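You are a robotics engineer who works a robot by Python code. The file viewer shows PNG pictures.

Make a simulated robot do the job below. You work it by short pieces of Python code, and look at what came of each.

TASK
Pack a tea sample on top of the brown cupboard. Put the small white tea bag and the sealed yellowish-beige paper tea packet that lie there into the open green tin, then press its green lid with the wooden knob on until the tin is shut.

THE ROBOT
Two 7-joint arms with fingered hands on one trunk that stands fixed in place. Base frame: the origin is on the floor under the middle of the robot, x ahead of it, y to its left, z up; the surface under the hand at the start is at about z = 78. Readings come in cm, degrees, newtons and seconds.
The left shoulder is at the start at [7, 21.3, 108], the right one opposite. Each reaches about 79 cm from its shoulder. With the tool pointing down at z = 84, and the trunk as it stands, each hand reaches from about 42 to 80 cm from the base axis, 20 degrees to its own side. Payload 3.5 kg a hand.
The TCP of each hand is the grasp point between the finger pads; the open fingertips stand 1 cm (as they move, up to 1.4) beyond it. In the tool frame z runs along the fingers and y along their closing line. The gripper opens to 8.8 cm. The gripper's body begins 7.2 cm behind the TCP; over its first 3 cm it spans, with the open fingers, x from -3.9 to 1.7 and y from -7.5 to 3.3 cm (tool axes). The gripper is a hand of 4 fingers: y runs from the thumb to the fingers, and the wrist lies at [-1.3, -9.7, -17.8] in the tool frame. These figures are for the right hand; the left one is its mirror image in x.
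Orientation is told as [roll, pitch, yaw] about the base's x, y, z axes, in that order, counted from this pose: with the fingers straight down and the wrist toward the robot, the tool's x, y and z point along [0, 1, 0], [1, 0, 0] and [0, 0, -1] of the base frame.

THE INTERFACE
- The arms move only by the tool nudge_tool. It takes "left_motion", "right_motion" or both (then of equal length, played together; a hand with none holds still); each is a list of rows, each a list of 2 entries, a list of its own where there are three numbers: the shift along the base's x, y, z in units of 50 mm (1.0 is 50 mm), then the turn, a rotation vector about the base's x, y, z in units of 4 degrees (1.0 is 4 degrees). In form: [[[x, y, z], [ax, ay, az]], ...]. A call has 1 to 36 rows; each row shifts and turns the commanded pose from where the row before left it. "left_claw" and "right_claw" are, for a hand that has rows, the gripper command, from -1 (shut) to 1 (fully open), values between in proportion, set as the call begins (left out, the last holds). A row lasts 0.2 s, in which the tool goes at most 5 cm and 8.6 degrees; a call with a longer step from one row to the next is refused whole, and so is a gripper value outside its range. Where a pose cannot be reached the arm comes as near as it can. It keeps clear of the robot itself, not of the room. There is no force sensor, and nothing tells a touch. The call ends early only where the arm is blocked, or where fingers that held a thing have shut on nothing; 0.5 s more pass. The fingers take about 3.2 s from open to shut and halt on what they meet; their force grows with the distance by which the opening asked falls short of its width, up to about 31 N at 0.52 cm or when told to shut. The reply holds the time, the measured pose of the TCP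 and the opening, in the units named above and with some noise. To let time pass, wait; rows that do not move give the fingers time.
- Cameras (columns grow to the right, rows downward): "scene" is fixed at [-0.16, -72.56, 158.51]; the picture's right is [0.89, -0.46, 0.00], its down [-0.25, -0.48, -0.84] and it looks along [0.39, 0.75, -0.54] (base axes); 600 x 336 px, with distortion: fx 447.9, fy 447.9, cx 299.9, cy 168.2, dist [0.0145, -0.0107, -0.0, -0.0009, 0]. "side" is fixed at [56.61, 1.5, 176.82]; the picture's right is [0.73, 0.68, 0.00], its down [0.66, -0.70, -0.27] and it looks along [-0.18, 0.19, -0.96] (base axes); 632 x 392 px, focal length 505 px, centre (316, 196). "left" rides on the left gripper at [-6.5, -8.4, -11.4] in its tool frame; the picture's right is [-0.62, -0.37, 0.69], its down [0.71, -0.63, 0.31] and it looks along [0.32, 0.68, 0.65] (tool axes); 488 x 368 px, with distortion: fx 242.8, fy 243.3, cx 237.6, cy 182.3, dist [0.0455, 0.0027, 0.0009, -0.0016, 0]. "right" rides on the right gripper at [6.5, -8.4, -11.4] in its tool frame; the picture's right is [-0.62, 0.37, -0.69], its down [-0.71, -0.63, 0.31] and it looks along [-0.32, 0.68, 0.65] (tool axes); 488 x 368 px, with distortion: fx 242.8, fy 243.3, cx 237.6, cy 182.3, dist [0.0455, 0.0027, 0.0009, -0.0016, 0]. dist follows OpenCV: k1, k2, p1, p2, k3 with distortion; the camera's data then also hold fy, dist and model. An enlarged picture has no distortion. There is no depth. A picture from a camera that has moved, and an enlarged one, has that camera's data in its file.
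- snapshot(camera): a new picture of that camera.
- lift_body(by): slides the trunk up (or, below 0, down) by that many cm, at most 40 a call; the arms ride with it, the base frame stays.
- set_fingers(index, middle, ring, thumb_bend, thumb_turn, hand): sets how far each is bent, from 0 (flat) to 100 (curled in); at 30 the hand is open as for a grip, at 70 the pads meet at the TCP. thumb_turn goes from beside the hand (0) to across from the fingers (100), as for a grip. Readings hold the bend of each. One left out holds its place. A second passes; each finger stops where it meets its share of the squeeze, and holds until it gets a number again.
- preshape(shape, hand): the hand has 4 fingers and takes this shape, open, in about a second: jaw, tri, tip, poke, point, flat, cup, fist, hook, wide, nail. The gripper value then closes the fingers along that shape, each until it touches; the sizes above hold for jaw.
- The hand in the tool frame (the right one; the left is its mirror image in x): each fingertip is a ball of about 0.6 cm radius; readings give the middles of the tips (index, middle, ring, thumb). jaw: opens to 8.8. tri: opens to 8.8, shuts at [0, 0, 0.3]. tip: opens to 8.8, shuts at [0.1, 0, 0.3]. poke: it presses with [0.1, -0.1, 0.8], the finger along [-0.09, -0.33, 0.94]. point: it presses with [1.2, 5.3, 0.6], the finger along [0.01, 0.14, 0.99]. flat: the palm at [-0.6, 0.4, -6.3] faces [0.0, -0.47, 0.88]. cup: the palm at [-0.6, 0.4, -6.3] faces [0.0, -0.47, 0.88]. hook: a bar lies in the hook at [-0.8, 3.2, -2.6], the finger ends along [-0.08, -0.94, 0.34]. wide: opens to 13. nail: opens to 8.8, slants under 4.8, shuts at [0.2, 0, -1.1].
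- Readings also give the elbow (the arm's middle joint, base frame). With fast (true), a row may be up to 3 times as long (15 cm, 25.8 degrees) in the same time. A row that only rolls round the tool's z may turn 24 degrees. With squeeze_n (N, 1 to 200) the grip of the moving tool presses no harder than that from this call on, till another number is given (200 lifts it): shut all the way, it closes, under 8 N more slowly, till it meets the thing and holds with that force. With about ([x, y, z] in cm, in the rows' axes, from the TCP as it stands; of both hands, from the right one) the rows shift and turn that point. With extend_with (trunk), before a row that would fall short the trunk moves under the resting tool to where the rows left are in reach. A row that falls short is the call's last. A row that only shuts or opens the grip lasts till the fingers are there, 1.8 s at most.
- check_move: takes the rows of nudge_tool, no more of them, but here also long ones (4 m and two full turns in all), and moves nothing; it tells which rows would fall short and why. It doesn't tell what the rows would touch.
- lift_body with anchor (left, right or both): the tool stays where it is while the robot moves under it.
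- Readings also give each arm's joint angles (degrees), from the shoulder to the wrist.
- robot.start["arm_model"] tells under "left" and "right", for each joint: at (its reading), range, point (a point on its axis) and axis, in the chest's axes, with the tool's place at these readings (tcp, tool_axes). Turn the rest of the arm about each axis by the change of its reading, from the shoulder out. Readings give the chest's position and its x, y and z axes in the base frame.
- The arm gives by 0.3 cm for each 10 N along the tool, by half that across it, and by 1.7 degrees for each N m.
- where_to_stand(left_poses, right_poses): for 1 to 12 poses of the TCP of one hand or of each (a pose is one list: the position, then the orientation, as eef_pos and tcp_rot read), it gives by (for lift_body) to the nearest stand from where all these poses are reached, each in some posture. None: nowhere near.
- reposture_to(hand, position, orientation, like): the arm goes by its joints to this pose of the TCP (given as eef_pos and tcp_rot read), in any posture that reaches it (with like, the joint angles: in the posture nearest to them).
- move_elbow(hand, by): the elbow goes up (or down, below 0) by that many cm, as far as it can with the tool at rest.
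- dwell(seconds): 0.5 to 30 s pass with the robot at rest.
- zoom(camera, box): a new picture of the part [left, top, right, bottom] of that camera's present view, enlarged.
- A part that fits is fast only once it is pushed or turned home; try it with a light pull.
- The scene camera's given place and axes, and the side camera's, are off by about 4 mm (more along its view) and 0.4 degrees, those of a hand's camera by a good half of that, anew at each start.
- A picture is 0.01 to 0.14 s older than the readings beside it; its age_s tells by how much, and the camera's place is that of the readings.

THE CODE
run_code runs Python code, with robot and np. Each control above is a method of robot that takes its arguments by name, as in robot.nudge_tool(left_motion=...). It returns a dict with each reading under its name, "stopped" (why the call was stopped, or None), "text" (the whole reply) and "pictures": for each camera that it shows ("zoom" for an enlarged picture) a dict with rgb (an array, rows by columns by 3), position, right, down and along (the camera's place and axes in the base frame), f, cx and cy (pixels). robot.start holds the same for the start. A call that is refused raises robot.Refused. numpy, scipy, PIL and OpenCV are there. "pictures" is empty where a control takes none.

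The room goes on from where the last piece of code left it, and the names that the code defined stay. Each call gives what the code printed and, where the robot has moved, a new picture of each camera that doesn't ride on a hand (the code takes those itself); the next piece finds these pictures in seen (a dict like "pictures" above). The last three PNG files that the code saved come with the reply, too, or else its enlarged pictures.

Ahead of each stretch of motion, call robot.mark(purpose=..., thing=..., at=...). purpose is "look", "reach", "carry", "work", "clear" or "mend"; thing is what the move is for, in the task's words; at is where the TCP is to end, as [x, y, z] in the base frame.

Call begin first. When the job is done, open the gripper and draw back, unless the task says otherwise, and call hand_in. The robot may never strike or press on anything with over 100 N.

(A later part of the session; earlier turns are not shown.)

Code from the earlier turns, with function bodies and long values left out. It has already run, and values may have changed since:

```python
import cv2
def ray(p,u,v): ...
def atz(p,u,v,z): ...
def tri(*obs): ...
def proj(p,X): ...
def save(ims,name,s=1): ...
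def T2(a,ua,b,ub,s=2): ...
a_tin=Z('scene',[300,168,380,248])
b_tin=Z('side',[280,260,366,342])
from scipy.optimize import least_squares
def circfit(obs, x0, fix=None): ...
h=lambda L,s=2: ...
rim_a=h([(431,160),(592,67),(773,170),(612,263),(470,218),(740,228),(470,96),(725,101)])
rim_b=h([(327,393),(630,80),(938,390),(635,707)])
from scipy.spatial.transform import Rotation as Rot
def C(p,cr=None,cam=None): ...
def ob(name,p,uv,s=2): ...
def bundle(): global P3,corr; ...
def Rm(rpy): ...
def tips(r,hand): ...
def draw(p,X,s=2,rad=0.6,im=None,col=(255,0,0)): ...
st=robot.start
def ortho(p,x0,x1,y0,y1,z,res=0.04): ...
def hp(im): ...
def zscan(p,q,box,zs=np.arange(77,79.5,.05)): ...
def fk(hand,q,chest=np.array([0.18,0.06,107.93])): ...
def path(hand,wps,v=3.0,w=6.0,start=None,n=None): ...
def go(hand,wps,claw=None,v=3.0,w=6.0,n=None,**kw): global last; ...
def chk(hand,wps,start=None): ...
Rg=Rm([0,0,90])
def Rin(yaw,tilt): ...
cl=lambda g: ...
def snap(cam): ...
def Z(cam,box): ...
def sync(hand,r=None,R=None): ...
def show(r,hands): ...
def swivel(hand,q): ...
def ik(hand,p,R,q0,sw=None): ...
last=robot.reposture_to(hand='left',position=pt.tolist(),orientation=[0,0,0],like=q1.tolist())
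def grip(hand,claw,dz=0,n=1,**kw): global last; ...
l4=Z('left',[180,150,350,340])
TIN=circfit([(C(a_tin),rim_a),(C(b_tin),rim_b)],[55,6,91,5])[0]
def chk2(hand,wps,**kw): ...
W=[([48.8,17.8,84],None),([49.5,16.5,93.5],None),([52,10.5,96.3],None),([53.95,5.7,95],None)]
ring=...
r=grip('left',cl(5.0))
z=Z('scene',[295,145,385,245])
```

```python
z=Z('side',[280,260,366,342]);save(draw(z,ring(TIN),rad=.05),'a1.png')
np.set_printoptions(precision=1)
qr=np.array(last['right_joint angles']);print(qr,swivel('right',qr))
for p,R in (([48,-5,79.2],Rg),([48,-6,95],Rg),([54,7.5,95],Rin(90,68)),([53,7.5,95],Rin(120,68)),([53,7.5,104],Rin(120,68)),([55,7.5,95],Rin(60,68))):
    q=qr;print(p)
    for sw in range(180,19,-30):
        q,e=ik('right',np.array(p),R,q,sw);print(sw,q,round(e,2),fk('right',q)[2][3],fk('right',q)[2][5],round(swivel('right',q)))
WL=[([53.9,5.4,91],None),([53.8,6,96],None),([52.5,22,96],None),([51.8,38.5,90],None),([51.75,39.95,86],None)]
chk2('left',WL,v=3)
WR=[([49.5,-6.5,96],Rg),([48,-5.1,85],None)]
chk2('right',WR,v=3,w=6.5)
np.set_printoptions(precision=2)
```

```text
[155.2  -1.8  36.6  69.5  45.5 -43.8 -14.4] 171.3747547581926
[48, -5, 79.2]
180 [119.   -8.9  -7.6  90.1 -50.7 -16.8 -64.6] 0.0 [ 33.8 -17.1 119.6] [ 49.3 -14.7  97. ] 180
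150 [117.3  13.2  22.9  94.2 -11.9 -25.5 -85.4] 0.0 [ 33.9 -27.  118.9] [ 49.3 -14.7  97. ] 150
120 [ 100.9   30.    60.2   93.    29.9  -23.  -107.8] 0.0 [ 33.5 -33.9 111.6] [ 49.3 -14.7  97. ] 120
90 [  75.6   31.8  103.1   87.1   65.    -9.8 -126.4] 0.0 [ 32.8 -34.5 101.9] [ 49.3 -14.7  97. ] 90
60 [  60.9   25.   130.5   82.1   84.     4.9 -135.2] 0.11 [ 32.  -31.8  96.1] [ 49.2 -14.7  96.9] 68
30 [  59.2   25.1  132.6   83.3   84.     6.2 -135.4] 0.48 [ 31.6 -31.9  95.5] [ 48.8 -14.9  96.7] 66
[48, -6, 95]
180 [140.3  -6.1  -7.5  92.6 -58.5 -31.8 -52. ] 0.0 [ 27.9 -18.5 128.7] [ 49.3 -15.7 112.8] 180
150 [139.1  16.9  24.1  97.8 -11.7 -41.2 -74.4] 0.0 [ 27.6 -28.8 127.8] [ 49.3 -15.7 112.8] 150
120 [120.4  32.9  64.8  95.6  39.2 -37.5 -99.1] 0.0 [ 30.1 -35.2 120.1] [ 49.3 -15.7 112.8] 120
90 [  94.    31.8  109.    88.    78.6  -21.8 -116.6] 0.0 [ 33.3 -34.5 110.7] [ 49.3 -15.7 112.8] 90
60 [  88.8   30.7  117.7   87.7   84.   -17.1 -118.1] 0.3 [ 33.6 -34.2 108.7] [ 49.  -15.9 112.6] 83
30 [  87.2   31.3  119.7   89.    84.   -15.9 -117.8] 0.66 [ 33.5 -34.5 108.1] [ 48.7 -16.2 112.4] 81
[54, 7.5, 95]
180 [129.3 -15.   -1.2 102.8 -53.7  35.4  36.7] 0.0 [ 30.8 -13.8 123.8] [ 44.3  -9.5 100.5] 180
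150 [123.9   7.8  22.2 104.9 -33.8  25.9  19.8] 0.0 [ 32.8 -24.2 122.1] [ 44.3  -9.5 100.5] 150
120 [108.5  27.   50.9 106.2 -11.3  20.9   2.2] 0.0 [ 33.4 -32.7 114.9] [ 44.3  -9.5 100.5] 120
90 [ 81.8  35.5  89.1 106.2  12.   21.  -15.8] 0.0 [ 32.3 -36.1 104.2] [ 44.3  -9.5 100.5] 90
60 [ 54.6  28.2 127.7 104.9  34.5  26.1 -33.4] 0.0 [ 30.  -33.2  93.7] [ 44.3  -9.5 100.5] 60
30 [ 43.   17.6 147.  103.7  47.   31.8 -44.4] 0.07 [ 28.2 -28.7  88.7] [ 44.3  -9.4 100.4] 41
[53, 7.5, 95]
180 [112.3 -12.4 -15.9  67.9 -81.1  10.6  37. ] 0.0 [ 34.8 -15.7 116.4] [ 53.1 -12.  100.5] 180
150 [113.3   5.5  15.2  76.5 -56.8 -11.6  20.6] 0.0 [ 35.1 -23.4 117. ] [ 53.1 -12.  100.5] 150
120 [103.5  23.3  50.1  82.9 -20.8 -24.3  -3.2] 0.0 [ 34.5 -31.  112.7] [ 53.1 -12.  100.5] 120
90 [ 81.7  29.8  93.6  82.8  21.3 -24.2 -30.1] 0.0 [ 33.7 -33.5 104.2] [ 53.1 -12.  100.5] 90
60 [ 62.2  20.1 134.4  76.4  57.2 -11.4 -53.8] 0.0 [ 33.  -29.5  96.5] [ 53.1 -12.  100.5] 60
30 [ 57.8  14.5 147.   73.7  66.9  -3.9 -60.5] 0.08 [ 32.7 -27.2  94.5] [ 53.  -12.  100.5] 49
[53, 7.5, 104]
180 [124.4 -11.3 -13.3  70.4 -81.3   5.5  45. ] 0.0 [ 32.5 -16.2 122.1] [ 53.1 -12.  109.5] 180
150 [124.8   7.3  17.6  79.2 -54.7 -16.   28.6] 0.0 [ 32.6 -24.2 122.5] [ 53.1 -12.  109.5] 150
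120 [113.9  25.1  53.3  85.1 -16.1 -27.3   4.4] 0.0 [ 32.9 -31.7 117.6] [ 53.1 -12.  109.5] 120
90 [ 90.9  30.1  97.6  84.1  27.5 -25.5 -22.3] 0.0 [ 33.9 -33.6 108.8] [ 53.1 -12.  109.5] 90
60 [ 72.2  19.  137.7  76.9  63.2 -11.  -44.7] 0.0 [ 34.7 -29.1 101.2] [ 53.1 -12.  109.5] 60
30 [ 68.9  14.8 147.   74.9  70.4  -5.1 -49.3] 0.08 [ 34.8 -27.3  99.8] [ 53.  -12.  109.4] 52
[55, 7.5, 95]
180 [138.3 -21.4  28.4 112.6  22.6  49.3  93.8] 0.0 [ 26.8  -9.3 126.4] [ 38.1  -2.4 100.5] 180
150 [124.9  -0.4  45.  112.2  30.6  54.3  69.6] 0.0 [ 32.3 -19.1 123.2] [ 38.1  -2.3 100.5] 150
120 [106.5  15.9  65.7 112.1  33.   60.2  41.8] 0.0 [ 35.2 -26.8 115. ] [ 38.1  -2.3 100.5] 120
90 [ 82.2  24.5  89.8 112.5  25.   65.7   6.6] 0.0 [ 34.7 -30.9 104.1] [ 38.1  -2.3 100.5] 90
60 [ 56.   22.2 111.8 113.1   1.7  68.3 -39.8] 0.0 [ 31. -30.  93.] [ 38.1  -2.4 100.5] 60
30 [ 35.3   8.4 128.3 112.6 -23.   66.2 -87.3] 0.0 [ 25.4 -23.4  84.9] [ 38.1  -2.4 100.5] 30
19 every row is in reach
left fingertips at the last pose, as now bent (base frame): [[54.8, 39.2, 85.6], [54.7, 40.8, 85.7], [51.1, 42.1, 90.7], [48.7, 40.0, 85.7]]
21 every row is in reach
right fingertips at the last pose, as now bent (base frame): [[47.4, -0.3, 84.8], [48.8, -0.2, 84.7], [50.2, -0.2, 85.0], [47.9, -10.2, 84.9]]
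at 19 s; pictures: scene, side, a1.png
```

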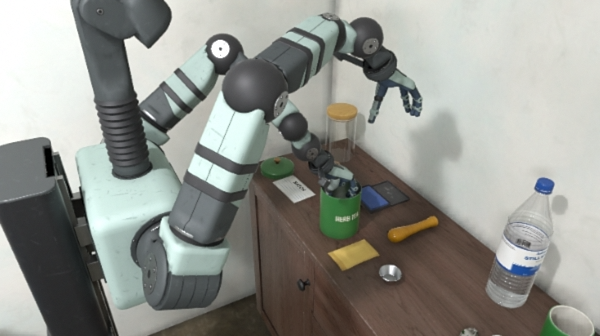

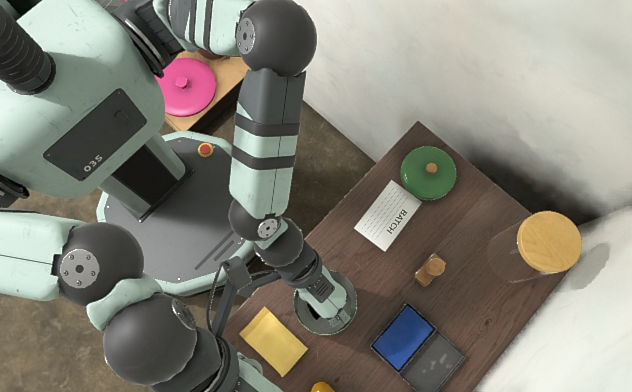

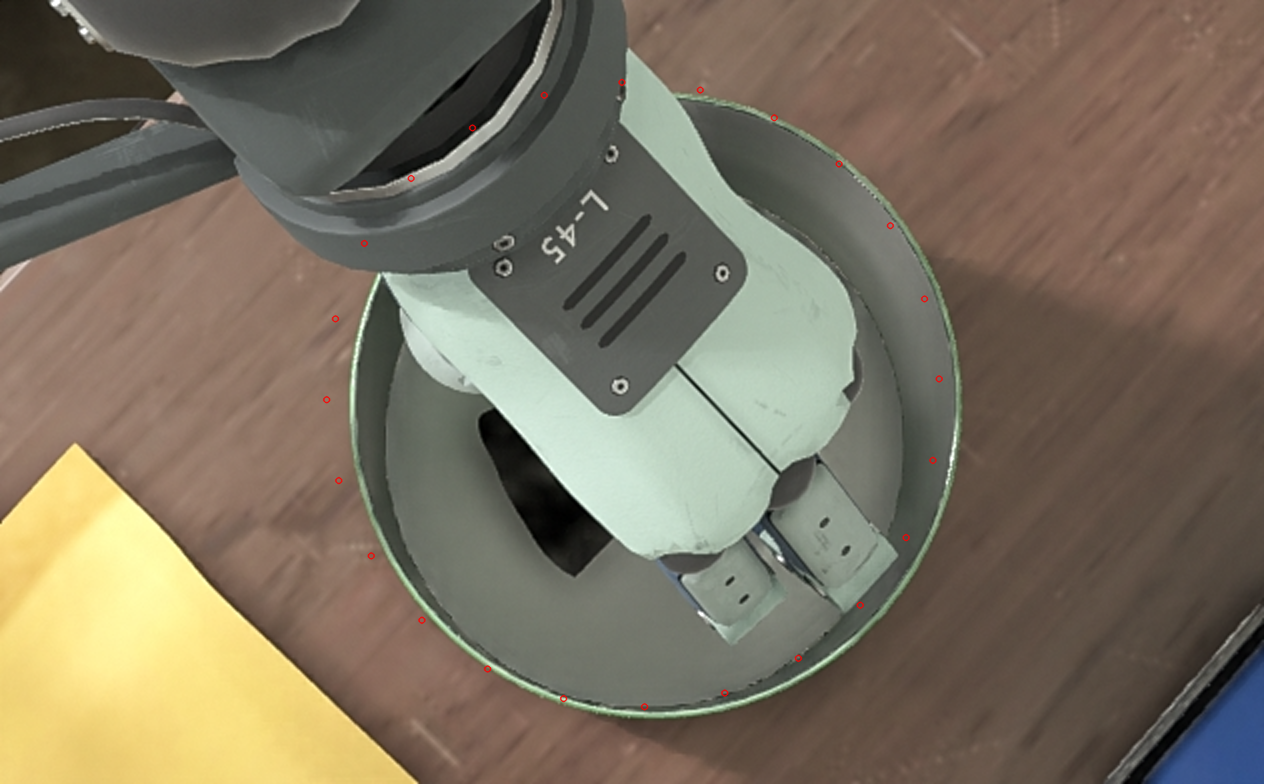

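```python
WL=[([53.7,5.6,90],None),([53.6,6,95.5],None),([52.5,22,96],None),([51.8,38,90],None),([51.75,39.95,86.5],None)]
if chk2('left',WL,v=3):
    robot.mark(purpose='clear',thing='small white tea bag',at=[51.75,39.95,86.5])
    r=go('left',WL,v=3)
    b_tin2=Z('side',[280,260,366,342]);save(b_tin2,'a1.png',2)
    l6=Z('left',[200,140,440,360]);save(draw(l6,[P3['knob']],rad=1.05),'a2.png')
```

```text
18 every row is in reach
left fingertips at the last pose, as now bent (base frame): [[54.8, 39.2, 86.1], [54.7, 40.8, 86.2], [51.1, 42.1, 91.2], [48.7, 40.0, 86.2]]
stopped None | time: 23.3 | left_eef_pos: [51.8, 40.02, 86.57] | left_tcp_rot: [-0.3, 0.0, 0.2] | left_finger_gap: 5.04 | left_shape: tri | left_bend: [47.0, 47.0, 95.0, 47.0, 99.0] | left_fingertips: [[-0.69, 3.15, 0.29], [0.7, 3.15, 0.38], [2.03, -0.58, -4.69], [0.0, -3.14, 0.24]] | left_joint angles: [147.4, 58.9, 12.6, 104.5, 29.6, 2.3, -53.1] | left_elbow: [17.67, 46.3, 119.77] | left joints allow a turn about the tool's z of: [220.0, -130.0] | chest position: [0.26, 0.18, 108.04]
at 25 s; pictures: scene, side, a1.png, a2.png
```

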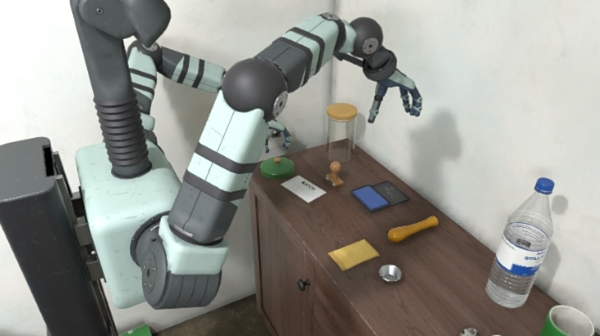

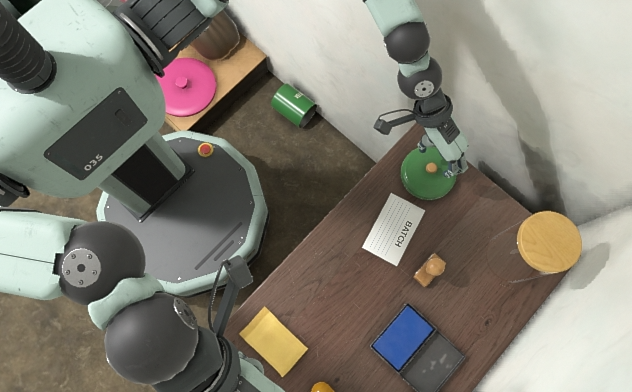

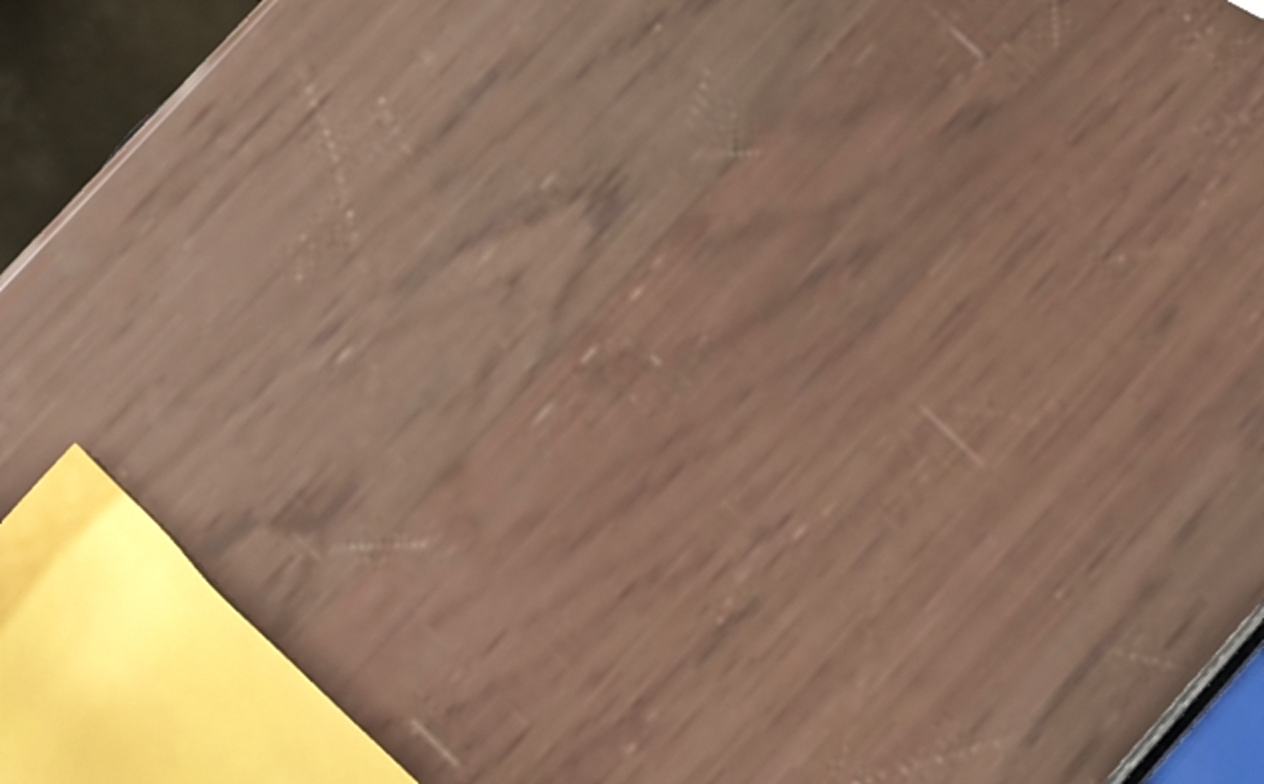

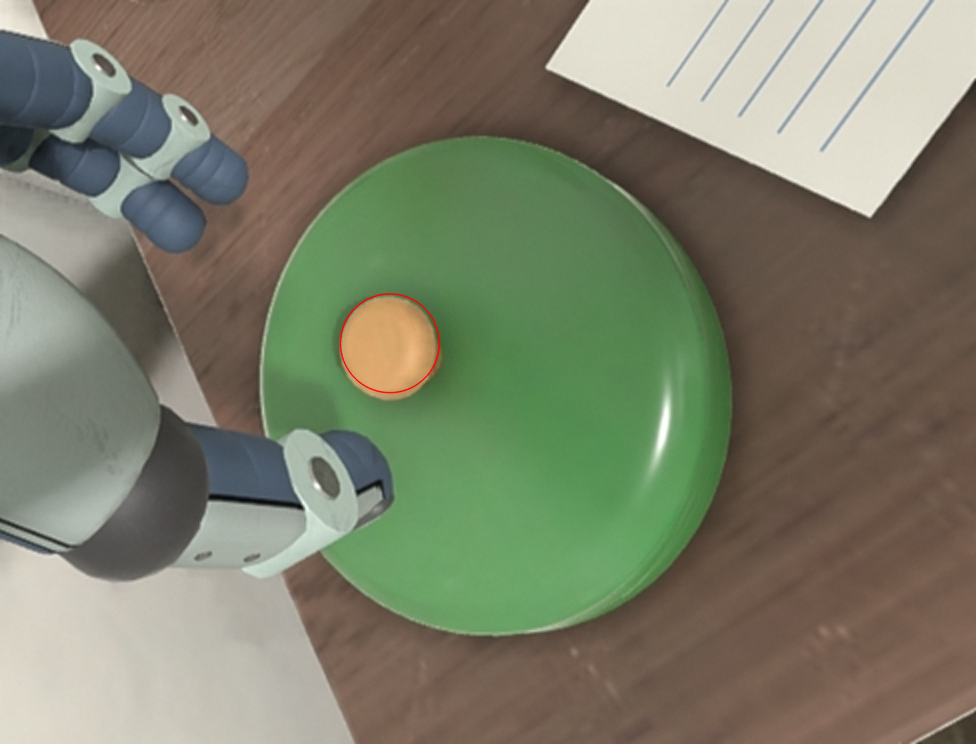

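```python
f1=Z('side',[250,70,340,140]);save(f1,'a1.png',2)
f2=Z('side',[140,0,420,260]);save(f2,'a2.png',2)
f3=Z('scene',[80,250,280,336]);save(f3,'a3.png',2)
```

```text
at 31 s; pictures: a1.png, a2.png, a3.png
```

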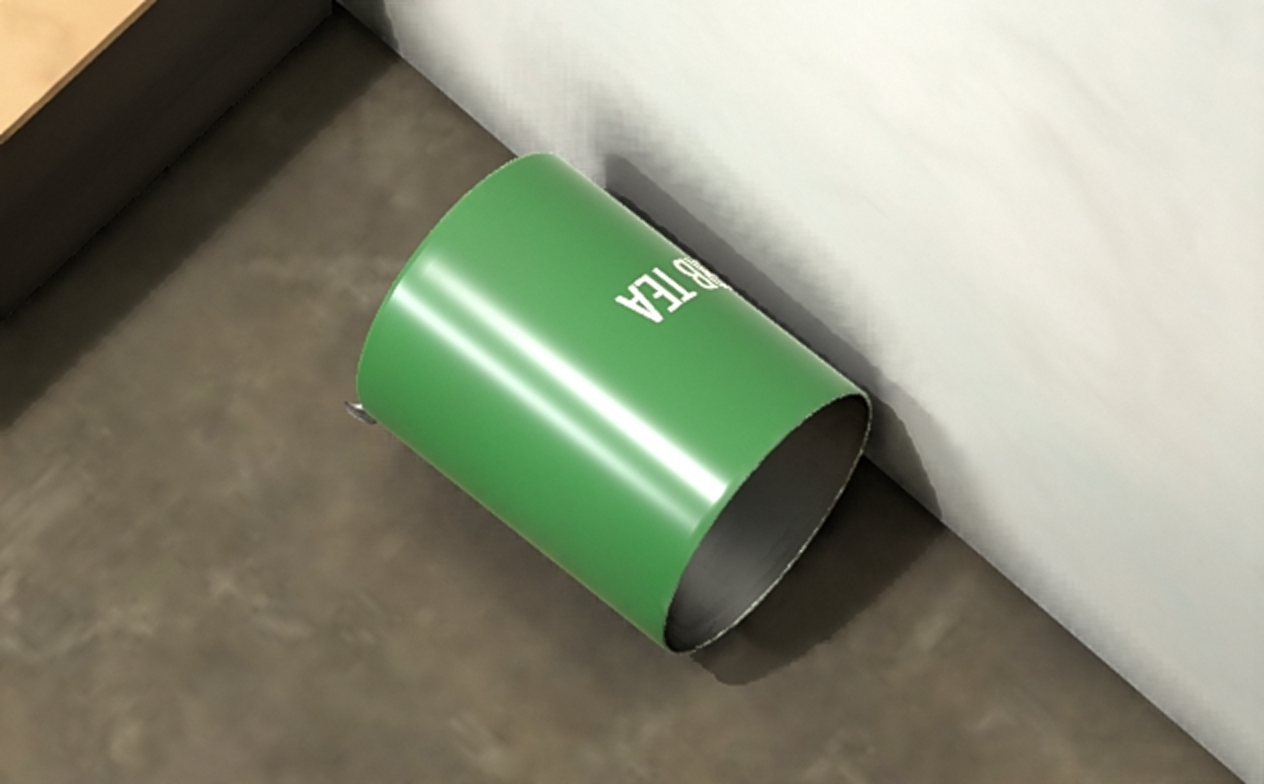

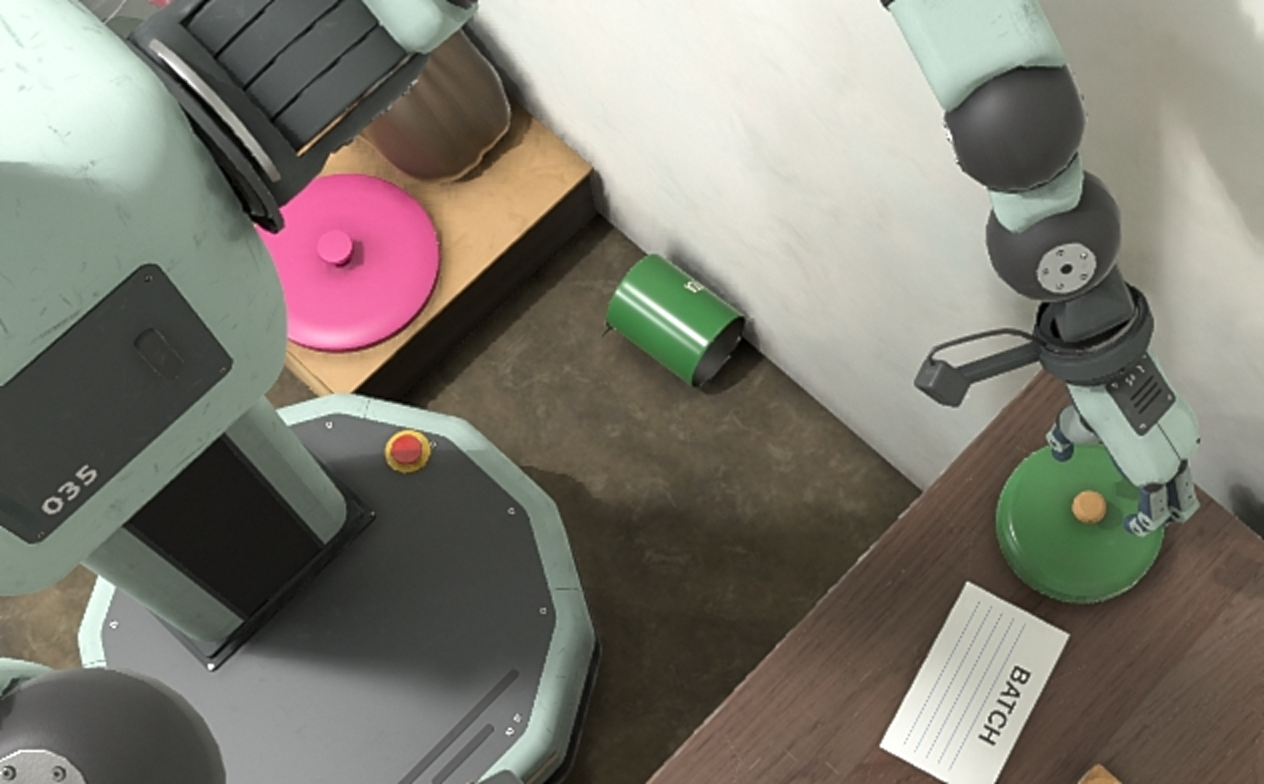

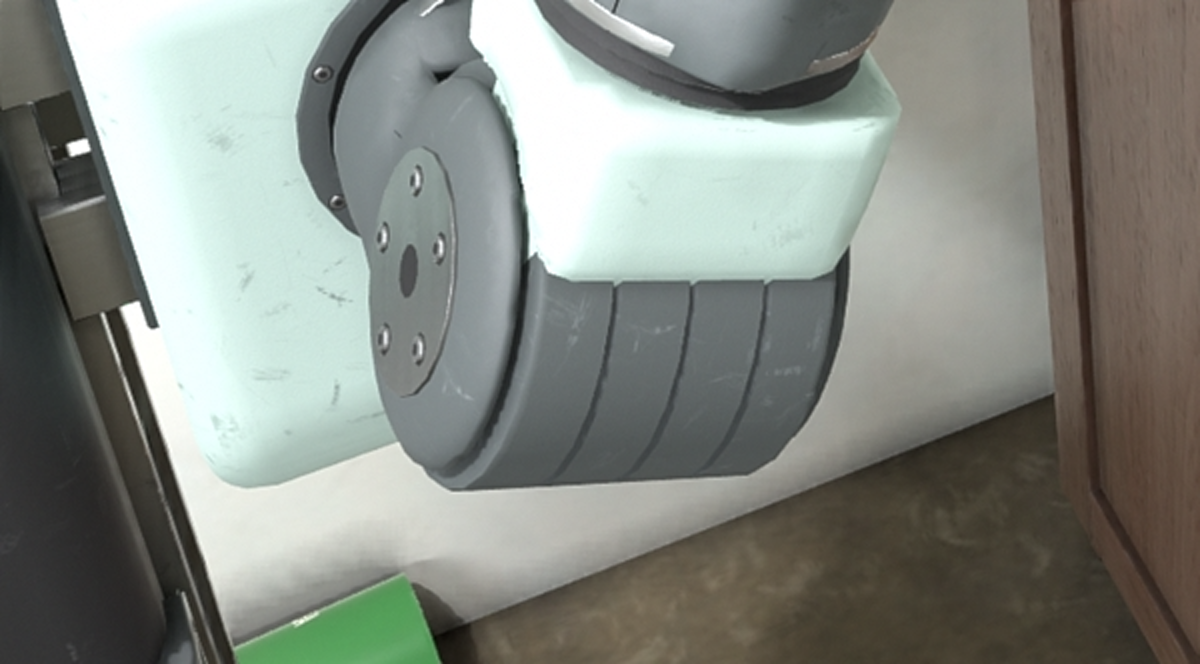

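```python
g1=Z('side',[262,90,292,118]);save(g1,'a1.png',2)
f1b=Z('side',[250,70,340,140]);save(f1b,'a2.png',2)
print(np.abs(f1b['rgb'].astype(int)-f1['rgb']).mean())
for n,uv,zz in [('mouth',(768,523),5.3),('bottomedge',(360,412),1),('wall',(345,5),0),('wall',(1230,780),0),('shelf',(0,320),0)]: print(n,atz(C(f1),*h([uv])[0],zz))
print('wall',atz(C(f3),*h([(445,632)])[0],0),atz(C(f3),*h([(1050,396)])[0],0))
for zz in (10,15,20,25,30): print(zz,atz(C(f2),*h([(592,167)])[0],zz),atz(C(f2),*h([(407,450)])[0],zz),atz(C(f2),*h([(460,415)])[0],zz),atz(C(f2),*h([(595,640)])[0],zz),atz(C(f2),*h([(335,395)])[0],zz),atz(C(f2),*h([(80,635)])[0],zz))
S=snap('side');save(S,'a3.png',2)
```

```text
4.808499903125807
mouth [ 1.45 55.41  5.3 ]
bottomedge [-12.84  50.28   1.  ]
wall [-24.43  61.22   0.  ]
wall [17.42 60.85  0.  ]
shelf [-24.65  44.6    0.  ]
wall [ 3.15 61.26  0.  ] [48.41 61.07  0.  ]
10 [-24.99  61.61  10.  ] [-14.74  20.48  10.  ] [-13.36  27.74  10.  ] [17.26 19.22 10.  ] [-25.94  19.44  10.  ] [-25.58 -20.05  10.  ]
15 [-22.53  59.8   15.  ] [-12.59  19.9   15.  ] [-11.26  26.95  15.  ] [18.45 18.68 15.  ] [-23.46  18.9   15.  ] [-23.11 -19.41  15.  ]
20 [-20.08  58.    20.  ] [-10.45  19.33  20.  ] [-9.16 26.16 20.  ] [19.63 18.15 20.  ] [-20.98  18.36  20.  ] [-20.64 -18.77  20.  ]
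25 [-17.63  56.19  25.  ] [-8.3  18.76 25.  ] [-7.05 25.37 25.  ] [20.82 17.61 25.  ] [-18.5   17.82  25.  ] [-18.17 -18.12  25.  ]
30 [-15.18  54.39  30.  ] [-6.16 18.19 30.  ] [-4.95 24.58 30.  ] [22.01 17.08 30.  ] [-16.02  17.28  30.  ] [-15.7  -17.48  30.  ]
at 36 s; pictures: a1.png, a2.png, a3.png
```

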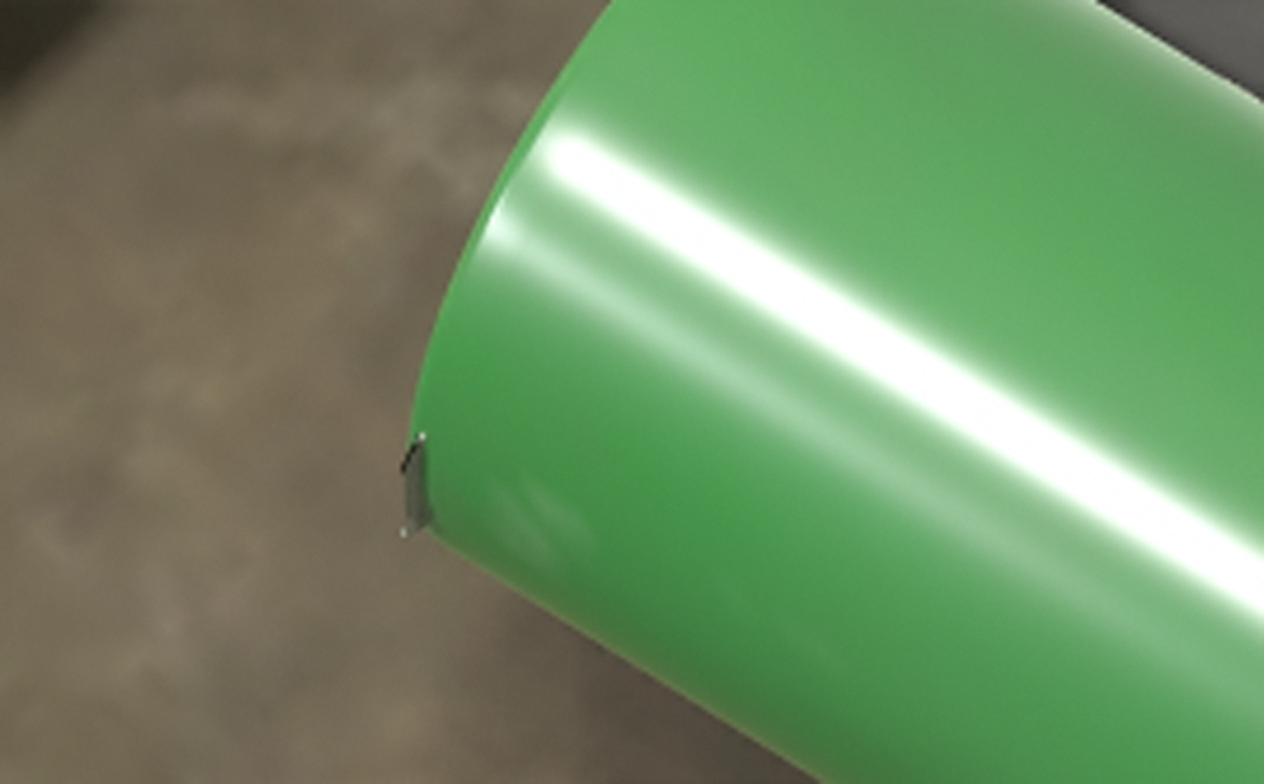

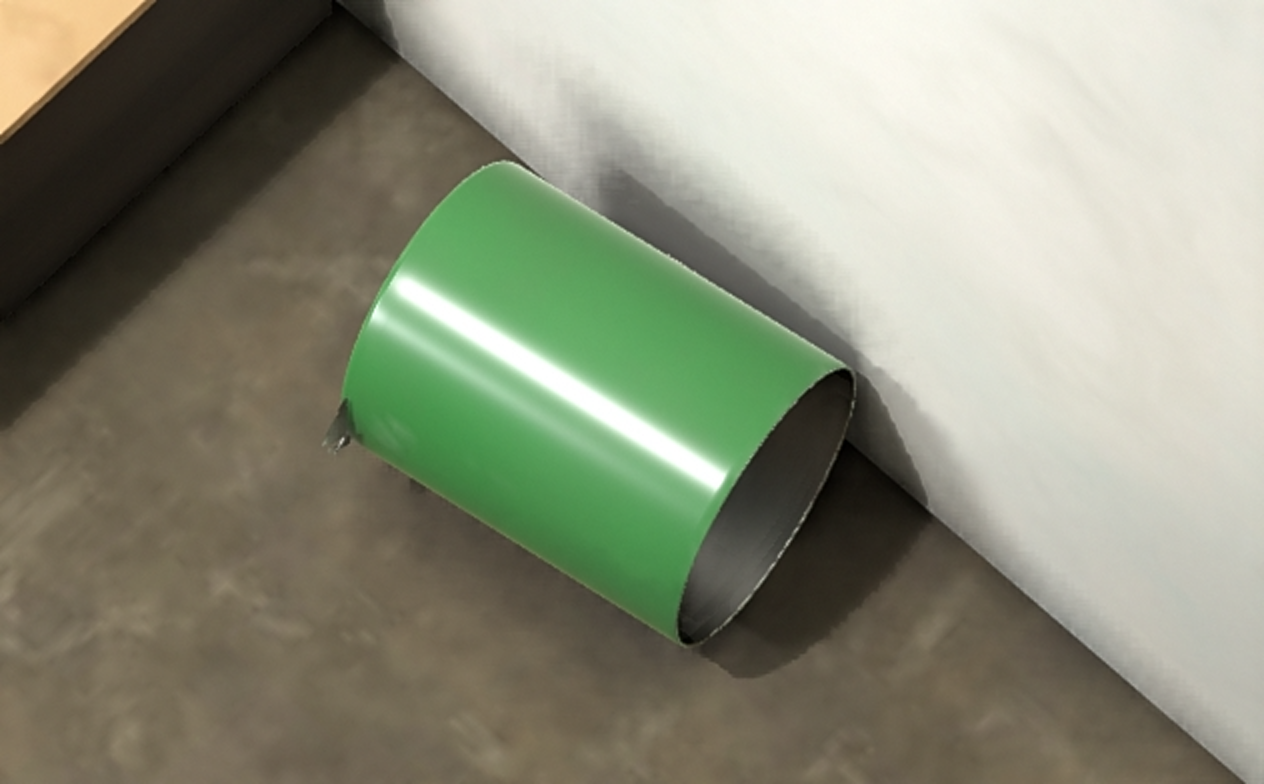

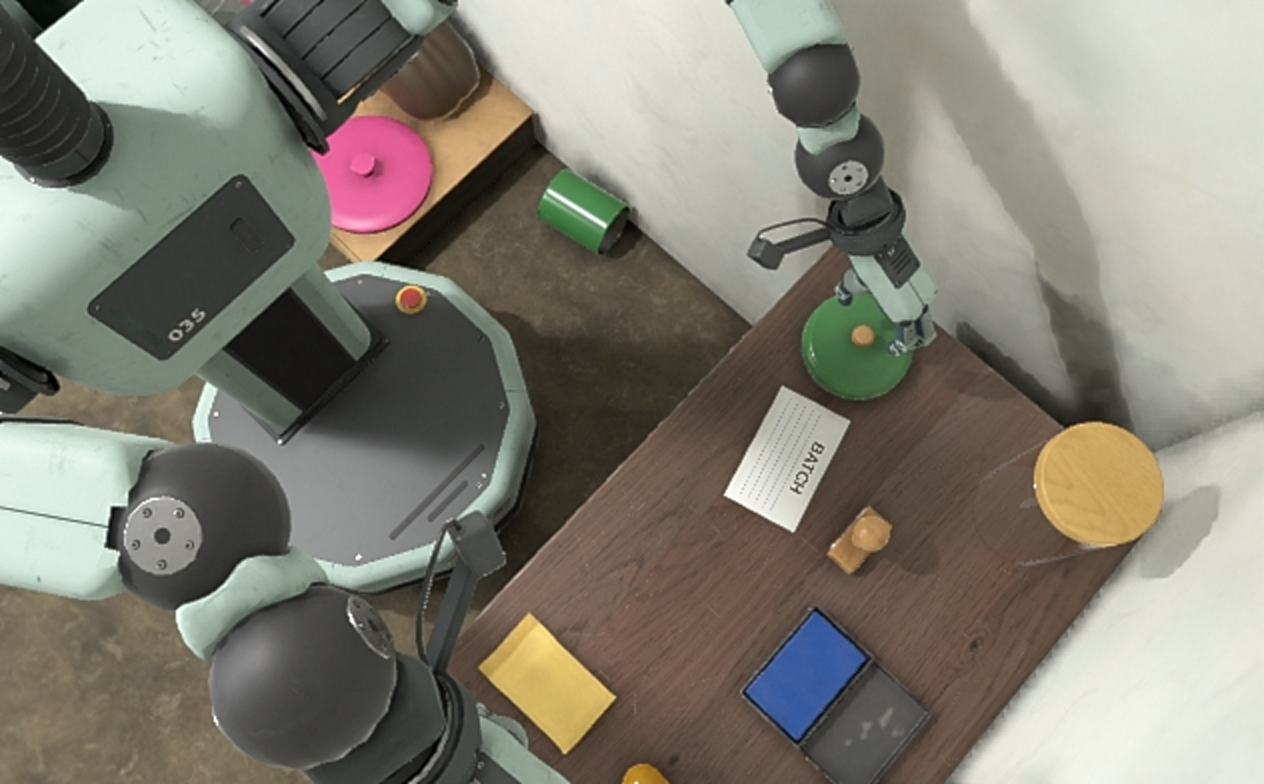

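```python
from scipy.optimize import minimize
TR,TH=5.31,13.45
def cyl(x,y,psi,n=48):
    a=np.array([np.cos(np.radians(psi)),np.sin(np.radians(psi)),0]);b=np.array([-a[1],a[0],0]);t=np.arange(n)*2*np.pi/n
    c=np.array([x,y,TR])+TR*(np.outer(np.cos(t),b)+np.outer(np.sin(t),[0,0,1]))
    return np.r_[c,c-a*TH]
ims=[]
for i in range(6):
    z=Z('side',[245,60,350,150]);ims.append(z['rgb'][:,100:532]);
    if i<5: robot.dwell(seconds=1.0)
save(np.concatenate([np.concatenate(ims[:3],1),np.concatenate(ims[3:],1)]),'a1.png')
save(draw(z,cyl(1.2,55.6,7),rad=.05),'a2.png')
```

```text
at 49 s; pictures: scene, side, a1.png, a2.png
```

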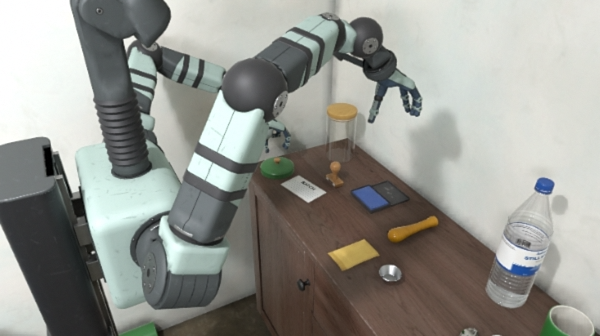

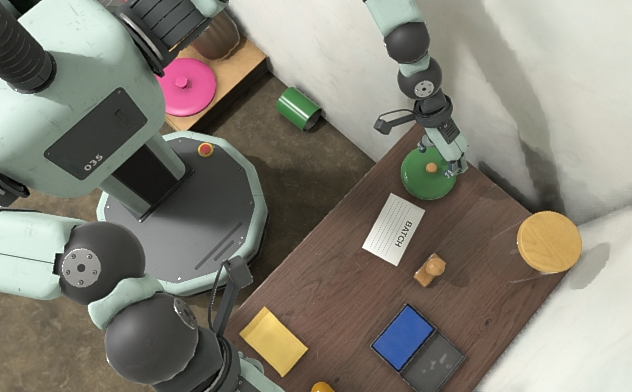

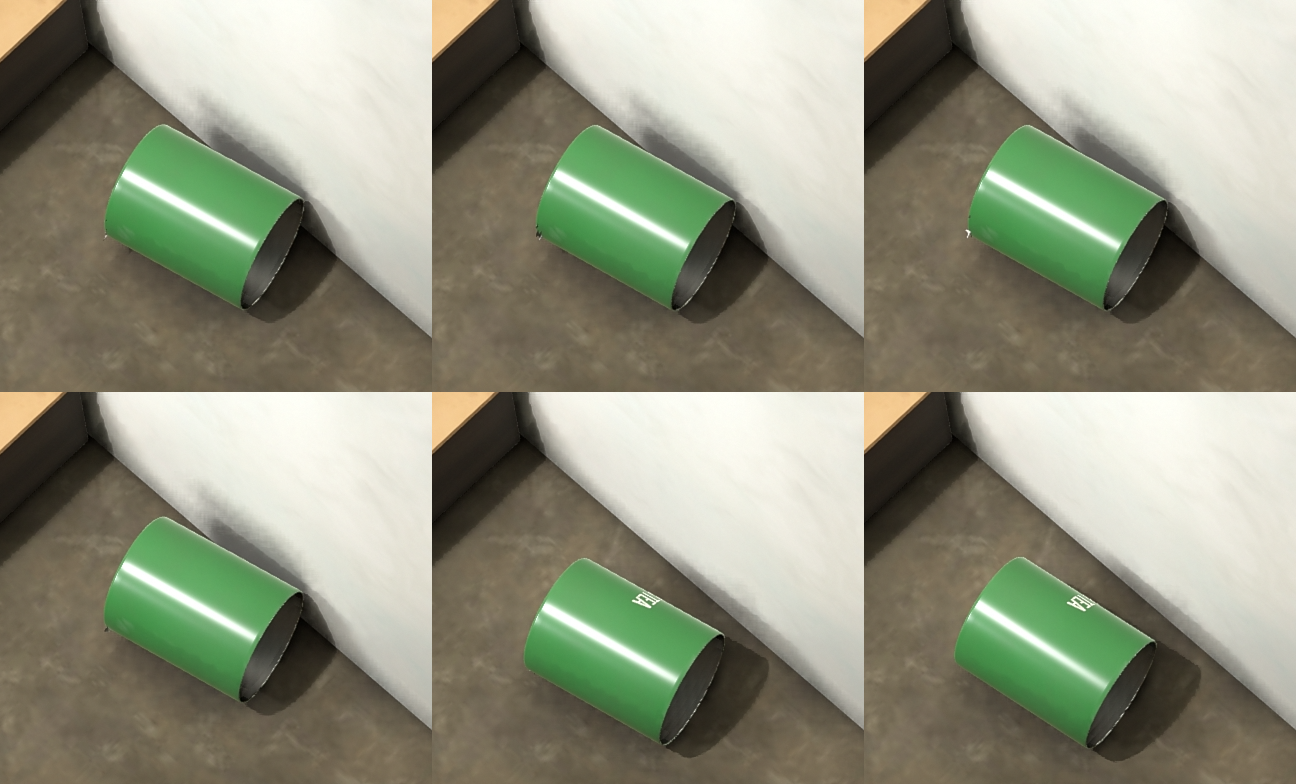

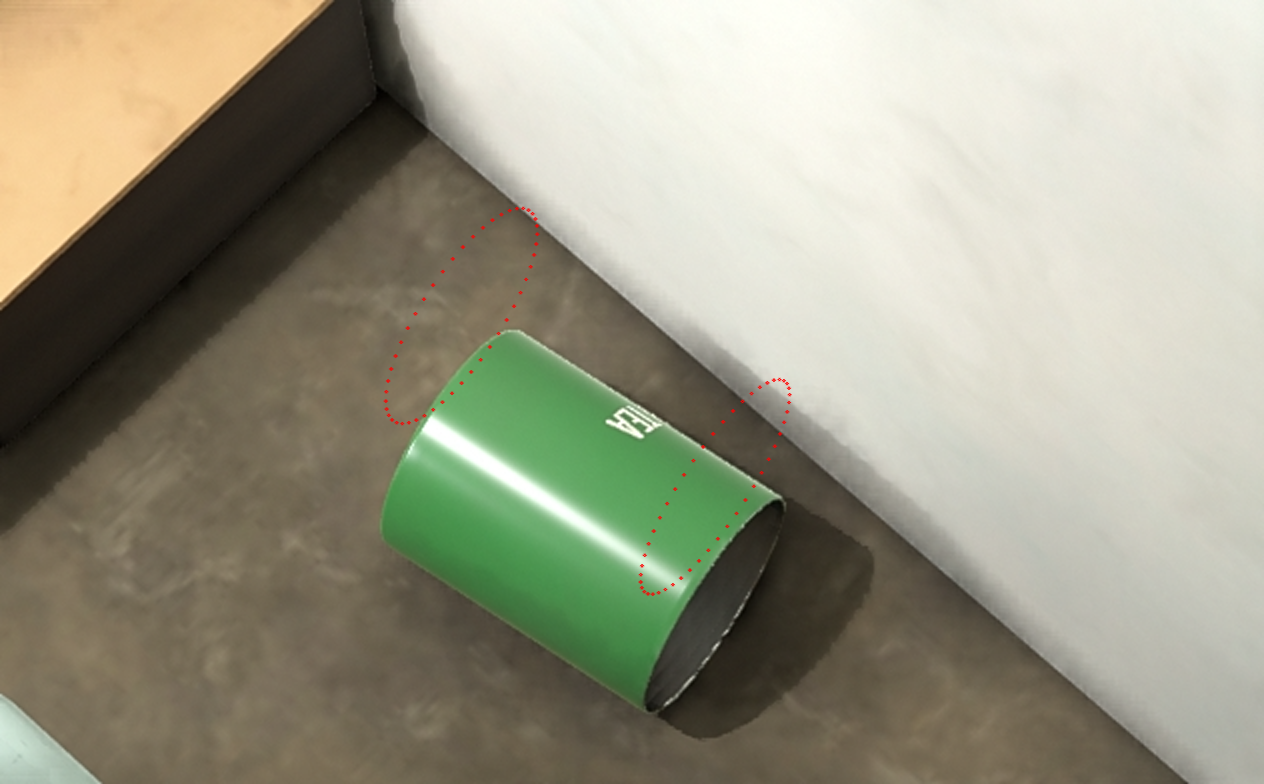

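```python
def fitfloor(z,x0):
    im=z['rgb'].astype(int);m=((im[...,1]-im[...,0]>18)&(im[...,1]-im[...,2]>18)).astype(np.uint8)
    m=cv2.morphologyEx(m,cv2.MORPH_OPEN,np.ones((2,2)));
    cs=max(cv2.findContours(cv2.morphologyEx(m,cv2.MORPH_CLOSE,np.ones((15,15))),cv2.RETR_EXTERNAL,cv2.CHAIN_APPROX_NONE)[0],key=len)[::3,0].astype(float)
    q=C(z)
    def res(x):
        uv=proj(q,cyl(*x,n=120)).astype(np.float32);H=cv2.convexHull(uv);M=cv2.convexHull(uv[:120])
        return [min(abs(cv2.pointPolygonTest(H,tuple(p),True)),abs(cv2.pointPolygonTest(M,tuple(p),True))) for p in cs]
    s=minimize(lambda x:np.mean(np.sqrt(np.square(res(x))+1)),x0,method='Nelder-Mead',options=dict(xatol=.02,fatol=.002,initial_simplex=np.array(x0)+np.r_[[[0,0,0]],np.diag([1,1,4])]))
    return s.x,s.fun
z=Z('side',[245,60,350,150]);FT,e=fitfloor(z,[5,51,6]);print(FT,e)
save(draw(z,cyl(*FT),rad=.05),'a2.png')
save(Z('side',[90,60,420,336]),'a1.png',2)
def rimgrip(FT,phi,depth=2.0,pitch=0):
    x,y,psi=FT;a=np.array([np.cos(np.radians(psi)),np.sin(np.radians(psi)),0]);b=np.array([-a[1],a[0],0])
    u=np.cos(np.radians(phi))*np.array([0,0,1.])-np.sin(np.radians(phi))*b
    R=np.stack([np.cross(-u,-a),-u,-a],1)@Rot.from_euler('x',-pitch,degrees=True).as_matrix()
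    return np.array([x,y,TR])+u*5.15-a*depth,R,a
np.set_printoptions(precision=1)
for dz in (38,40,45):
  for phi in (0,20):
    p,R,a=rimgrip(FT,phi);q=np.array([40,35,0,60,0,0,-30.]);print(dz,phi,p)
    for q3 in (-30,0,30,60):
        lo,hi=np.array(st['arm_model']['left']['range']).T
        f=lambda q:np.r_[fk('left',q)[0]-p-[0,0,dz],np.degrees(Rot.from_matrix(fk('left',q)[1]@R.T).as_rotvec())*.3,(q[2]-q3)*.02]
        s=least_squares(f,q,bounds=(lo,hi));P=fk('left',s.x)[2]-[0,0,dz];print('  ',s.x,round(np.linalg.norm(s.fun[:6]),2),P[3],P[5])
```

```text
[ 3.91 55.84 -0.14] 1.2790138506947892
38 0 [ 1.9 55.8 10.5]
   [ 21.2  36.1   7.8  12.1  -2.7 -59.4 -34.6] 2.27 [12.9 38.3 46.4] [18.6 55.  22.7]
   [ 20.8  35.9   9.3  11.4  -0.7 -59.8 -36.7] 2.26 [12.8 38.2 46.3] [18.6 55.  22.7]
   [ 20.4  35.8  10.7  10.8   1.3 -60.1 -38.7] 2.26 [12.7 38.1 46.2] [18.6 55.  22.8]
   [ 20.1  35.7  12.   10.3   3.2 -60.3 -40.6] 2.27 [12.6 38.  46.1] [18.6 55.1 22.8]
38 20 [ 1.9 54.1 10.1]
   [ 21.5  30.7  -7.   12.7  -5.7 -57.5  -6.5] 0.71 [13.5 36.6 45.4] [19.3 51.3 20.5]
   [ 20.5  30.4  -2.8  11.1   0.7 -58.5 -12.8] 0.69 [13.1 36.3 45.1] [19.3 51.4 20.5]
   [ 19.8  30.    0.8   9.9   6.7 -58.8 -18.8] 0.72 [12.9 36.  44.9] [19.3 51.4 20.6]
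   [ 19.6  29.7   4.1   9.5  12.2 -58.4 -24.3] 0.79 [12.8 35.7 44.7] [19.2 51.4 20.7]
40 0 [ 1.9 55.8 10.5]
   [ 22.6  37.3   6.6  12.9  -4.3 -62.4 -34. ] 1.24 [13.3 38.9 45. ] [19.1 55.9 21.5]
   [ 21.8  37.    8.7  11.6  -1.  -63.2 -37.2] 1.22 [13.1 38.7 44.8] [19.1 55.9 21.5]
   [ 21.1  36.8  10.7  10.5   2.1 -63.7 -40.2] 1.23 [12.9 38.5 44.6] [19.1 56.  21.6]
   [ 20.6  36.5  12.4   9.6   5.1 -64.  -43.1] 1.25 [12.7 38.3 44.4] [19.1 56.  21.6]
40 20 [ 1.9 54.1 10.1]
   [ 26.4  31.6 -21.   19.  -25.4 -53.8  10.9] 0.08 [15.4 37.6 44.7] [19.6 51.8 19.8]
   [ 29.9  30.9  -0.   25.7  12.5 -52.8 -24.9] 0.0 [17.  36.4 44.5] [19.7 51.9 19.7]
   [ 21.9  29.5  12.2  11.   29.3 -57.  -41.7] 0.13 [13.9 35.3 42.8] [19.6 51.8 19.8]
   [ 22.7  29.6  16.   12.1  34.3 -54.1 -46.8] 0.33 [14.4 35.2 42.8] [19.5 51.7 20.1]
45 0 [ 1.9 55.8 10.5]
   [ 34.7  39.7 -21.3  27.3 -40.2 -53.5  -4.8] 0.06 [17.2 40.9 43.3] [19.7 57.  20.2]
   [ 42.9  40.9  -0.   40.4   6.6 -53.7 -46.2] 0.0 [20.  40.6 44.6] [19.7 57.1 20.1]
   [ 27.8  37.9  27.5  14.7  46.  -59.  -82.8] 0.02 [15.9 38.3 40.4] [19.7 57.  20.2]
   [ 28.4  38.4  30.4  15.7  49.  -56.2 -85.9] 0.2 [16.2 38.4 40.6] [19.6 56.9 20.4]
45 20 [ 1.9 54.1 10.1]
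   [ 47.1  25.8 -30.   55.7 -17.9 -38.2  -1.6] 0.0 [24.2 35.4 43.4] [19.7 51.9 19.7]
   [ 49.8  35.8  -0.   54.8  23.1 -37.5 -35. ] 0.0 [23.3 38.5 45.3] [19.7 51.9 19.7]
   [ 42.2  42.4  30.   44.1  51.7 -28.9 -61. ] 0.0 [20.3 40.1 44.4] [19.7 51.9 19.7]
   [ 31.6  42.5  60.   27.5  68.9 -15.2 -82.7] 0.0 [17.9 39.4 42.2] [19.7 51.9 19.7]
at 54 s; pictures: a2.png, a1.png
```

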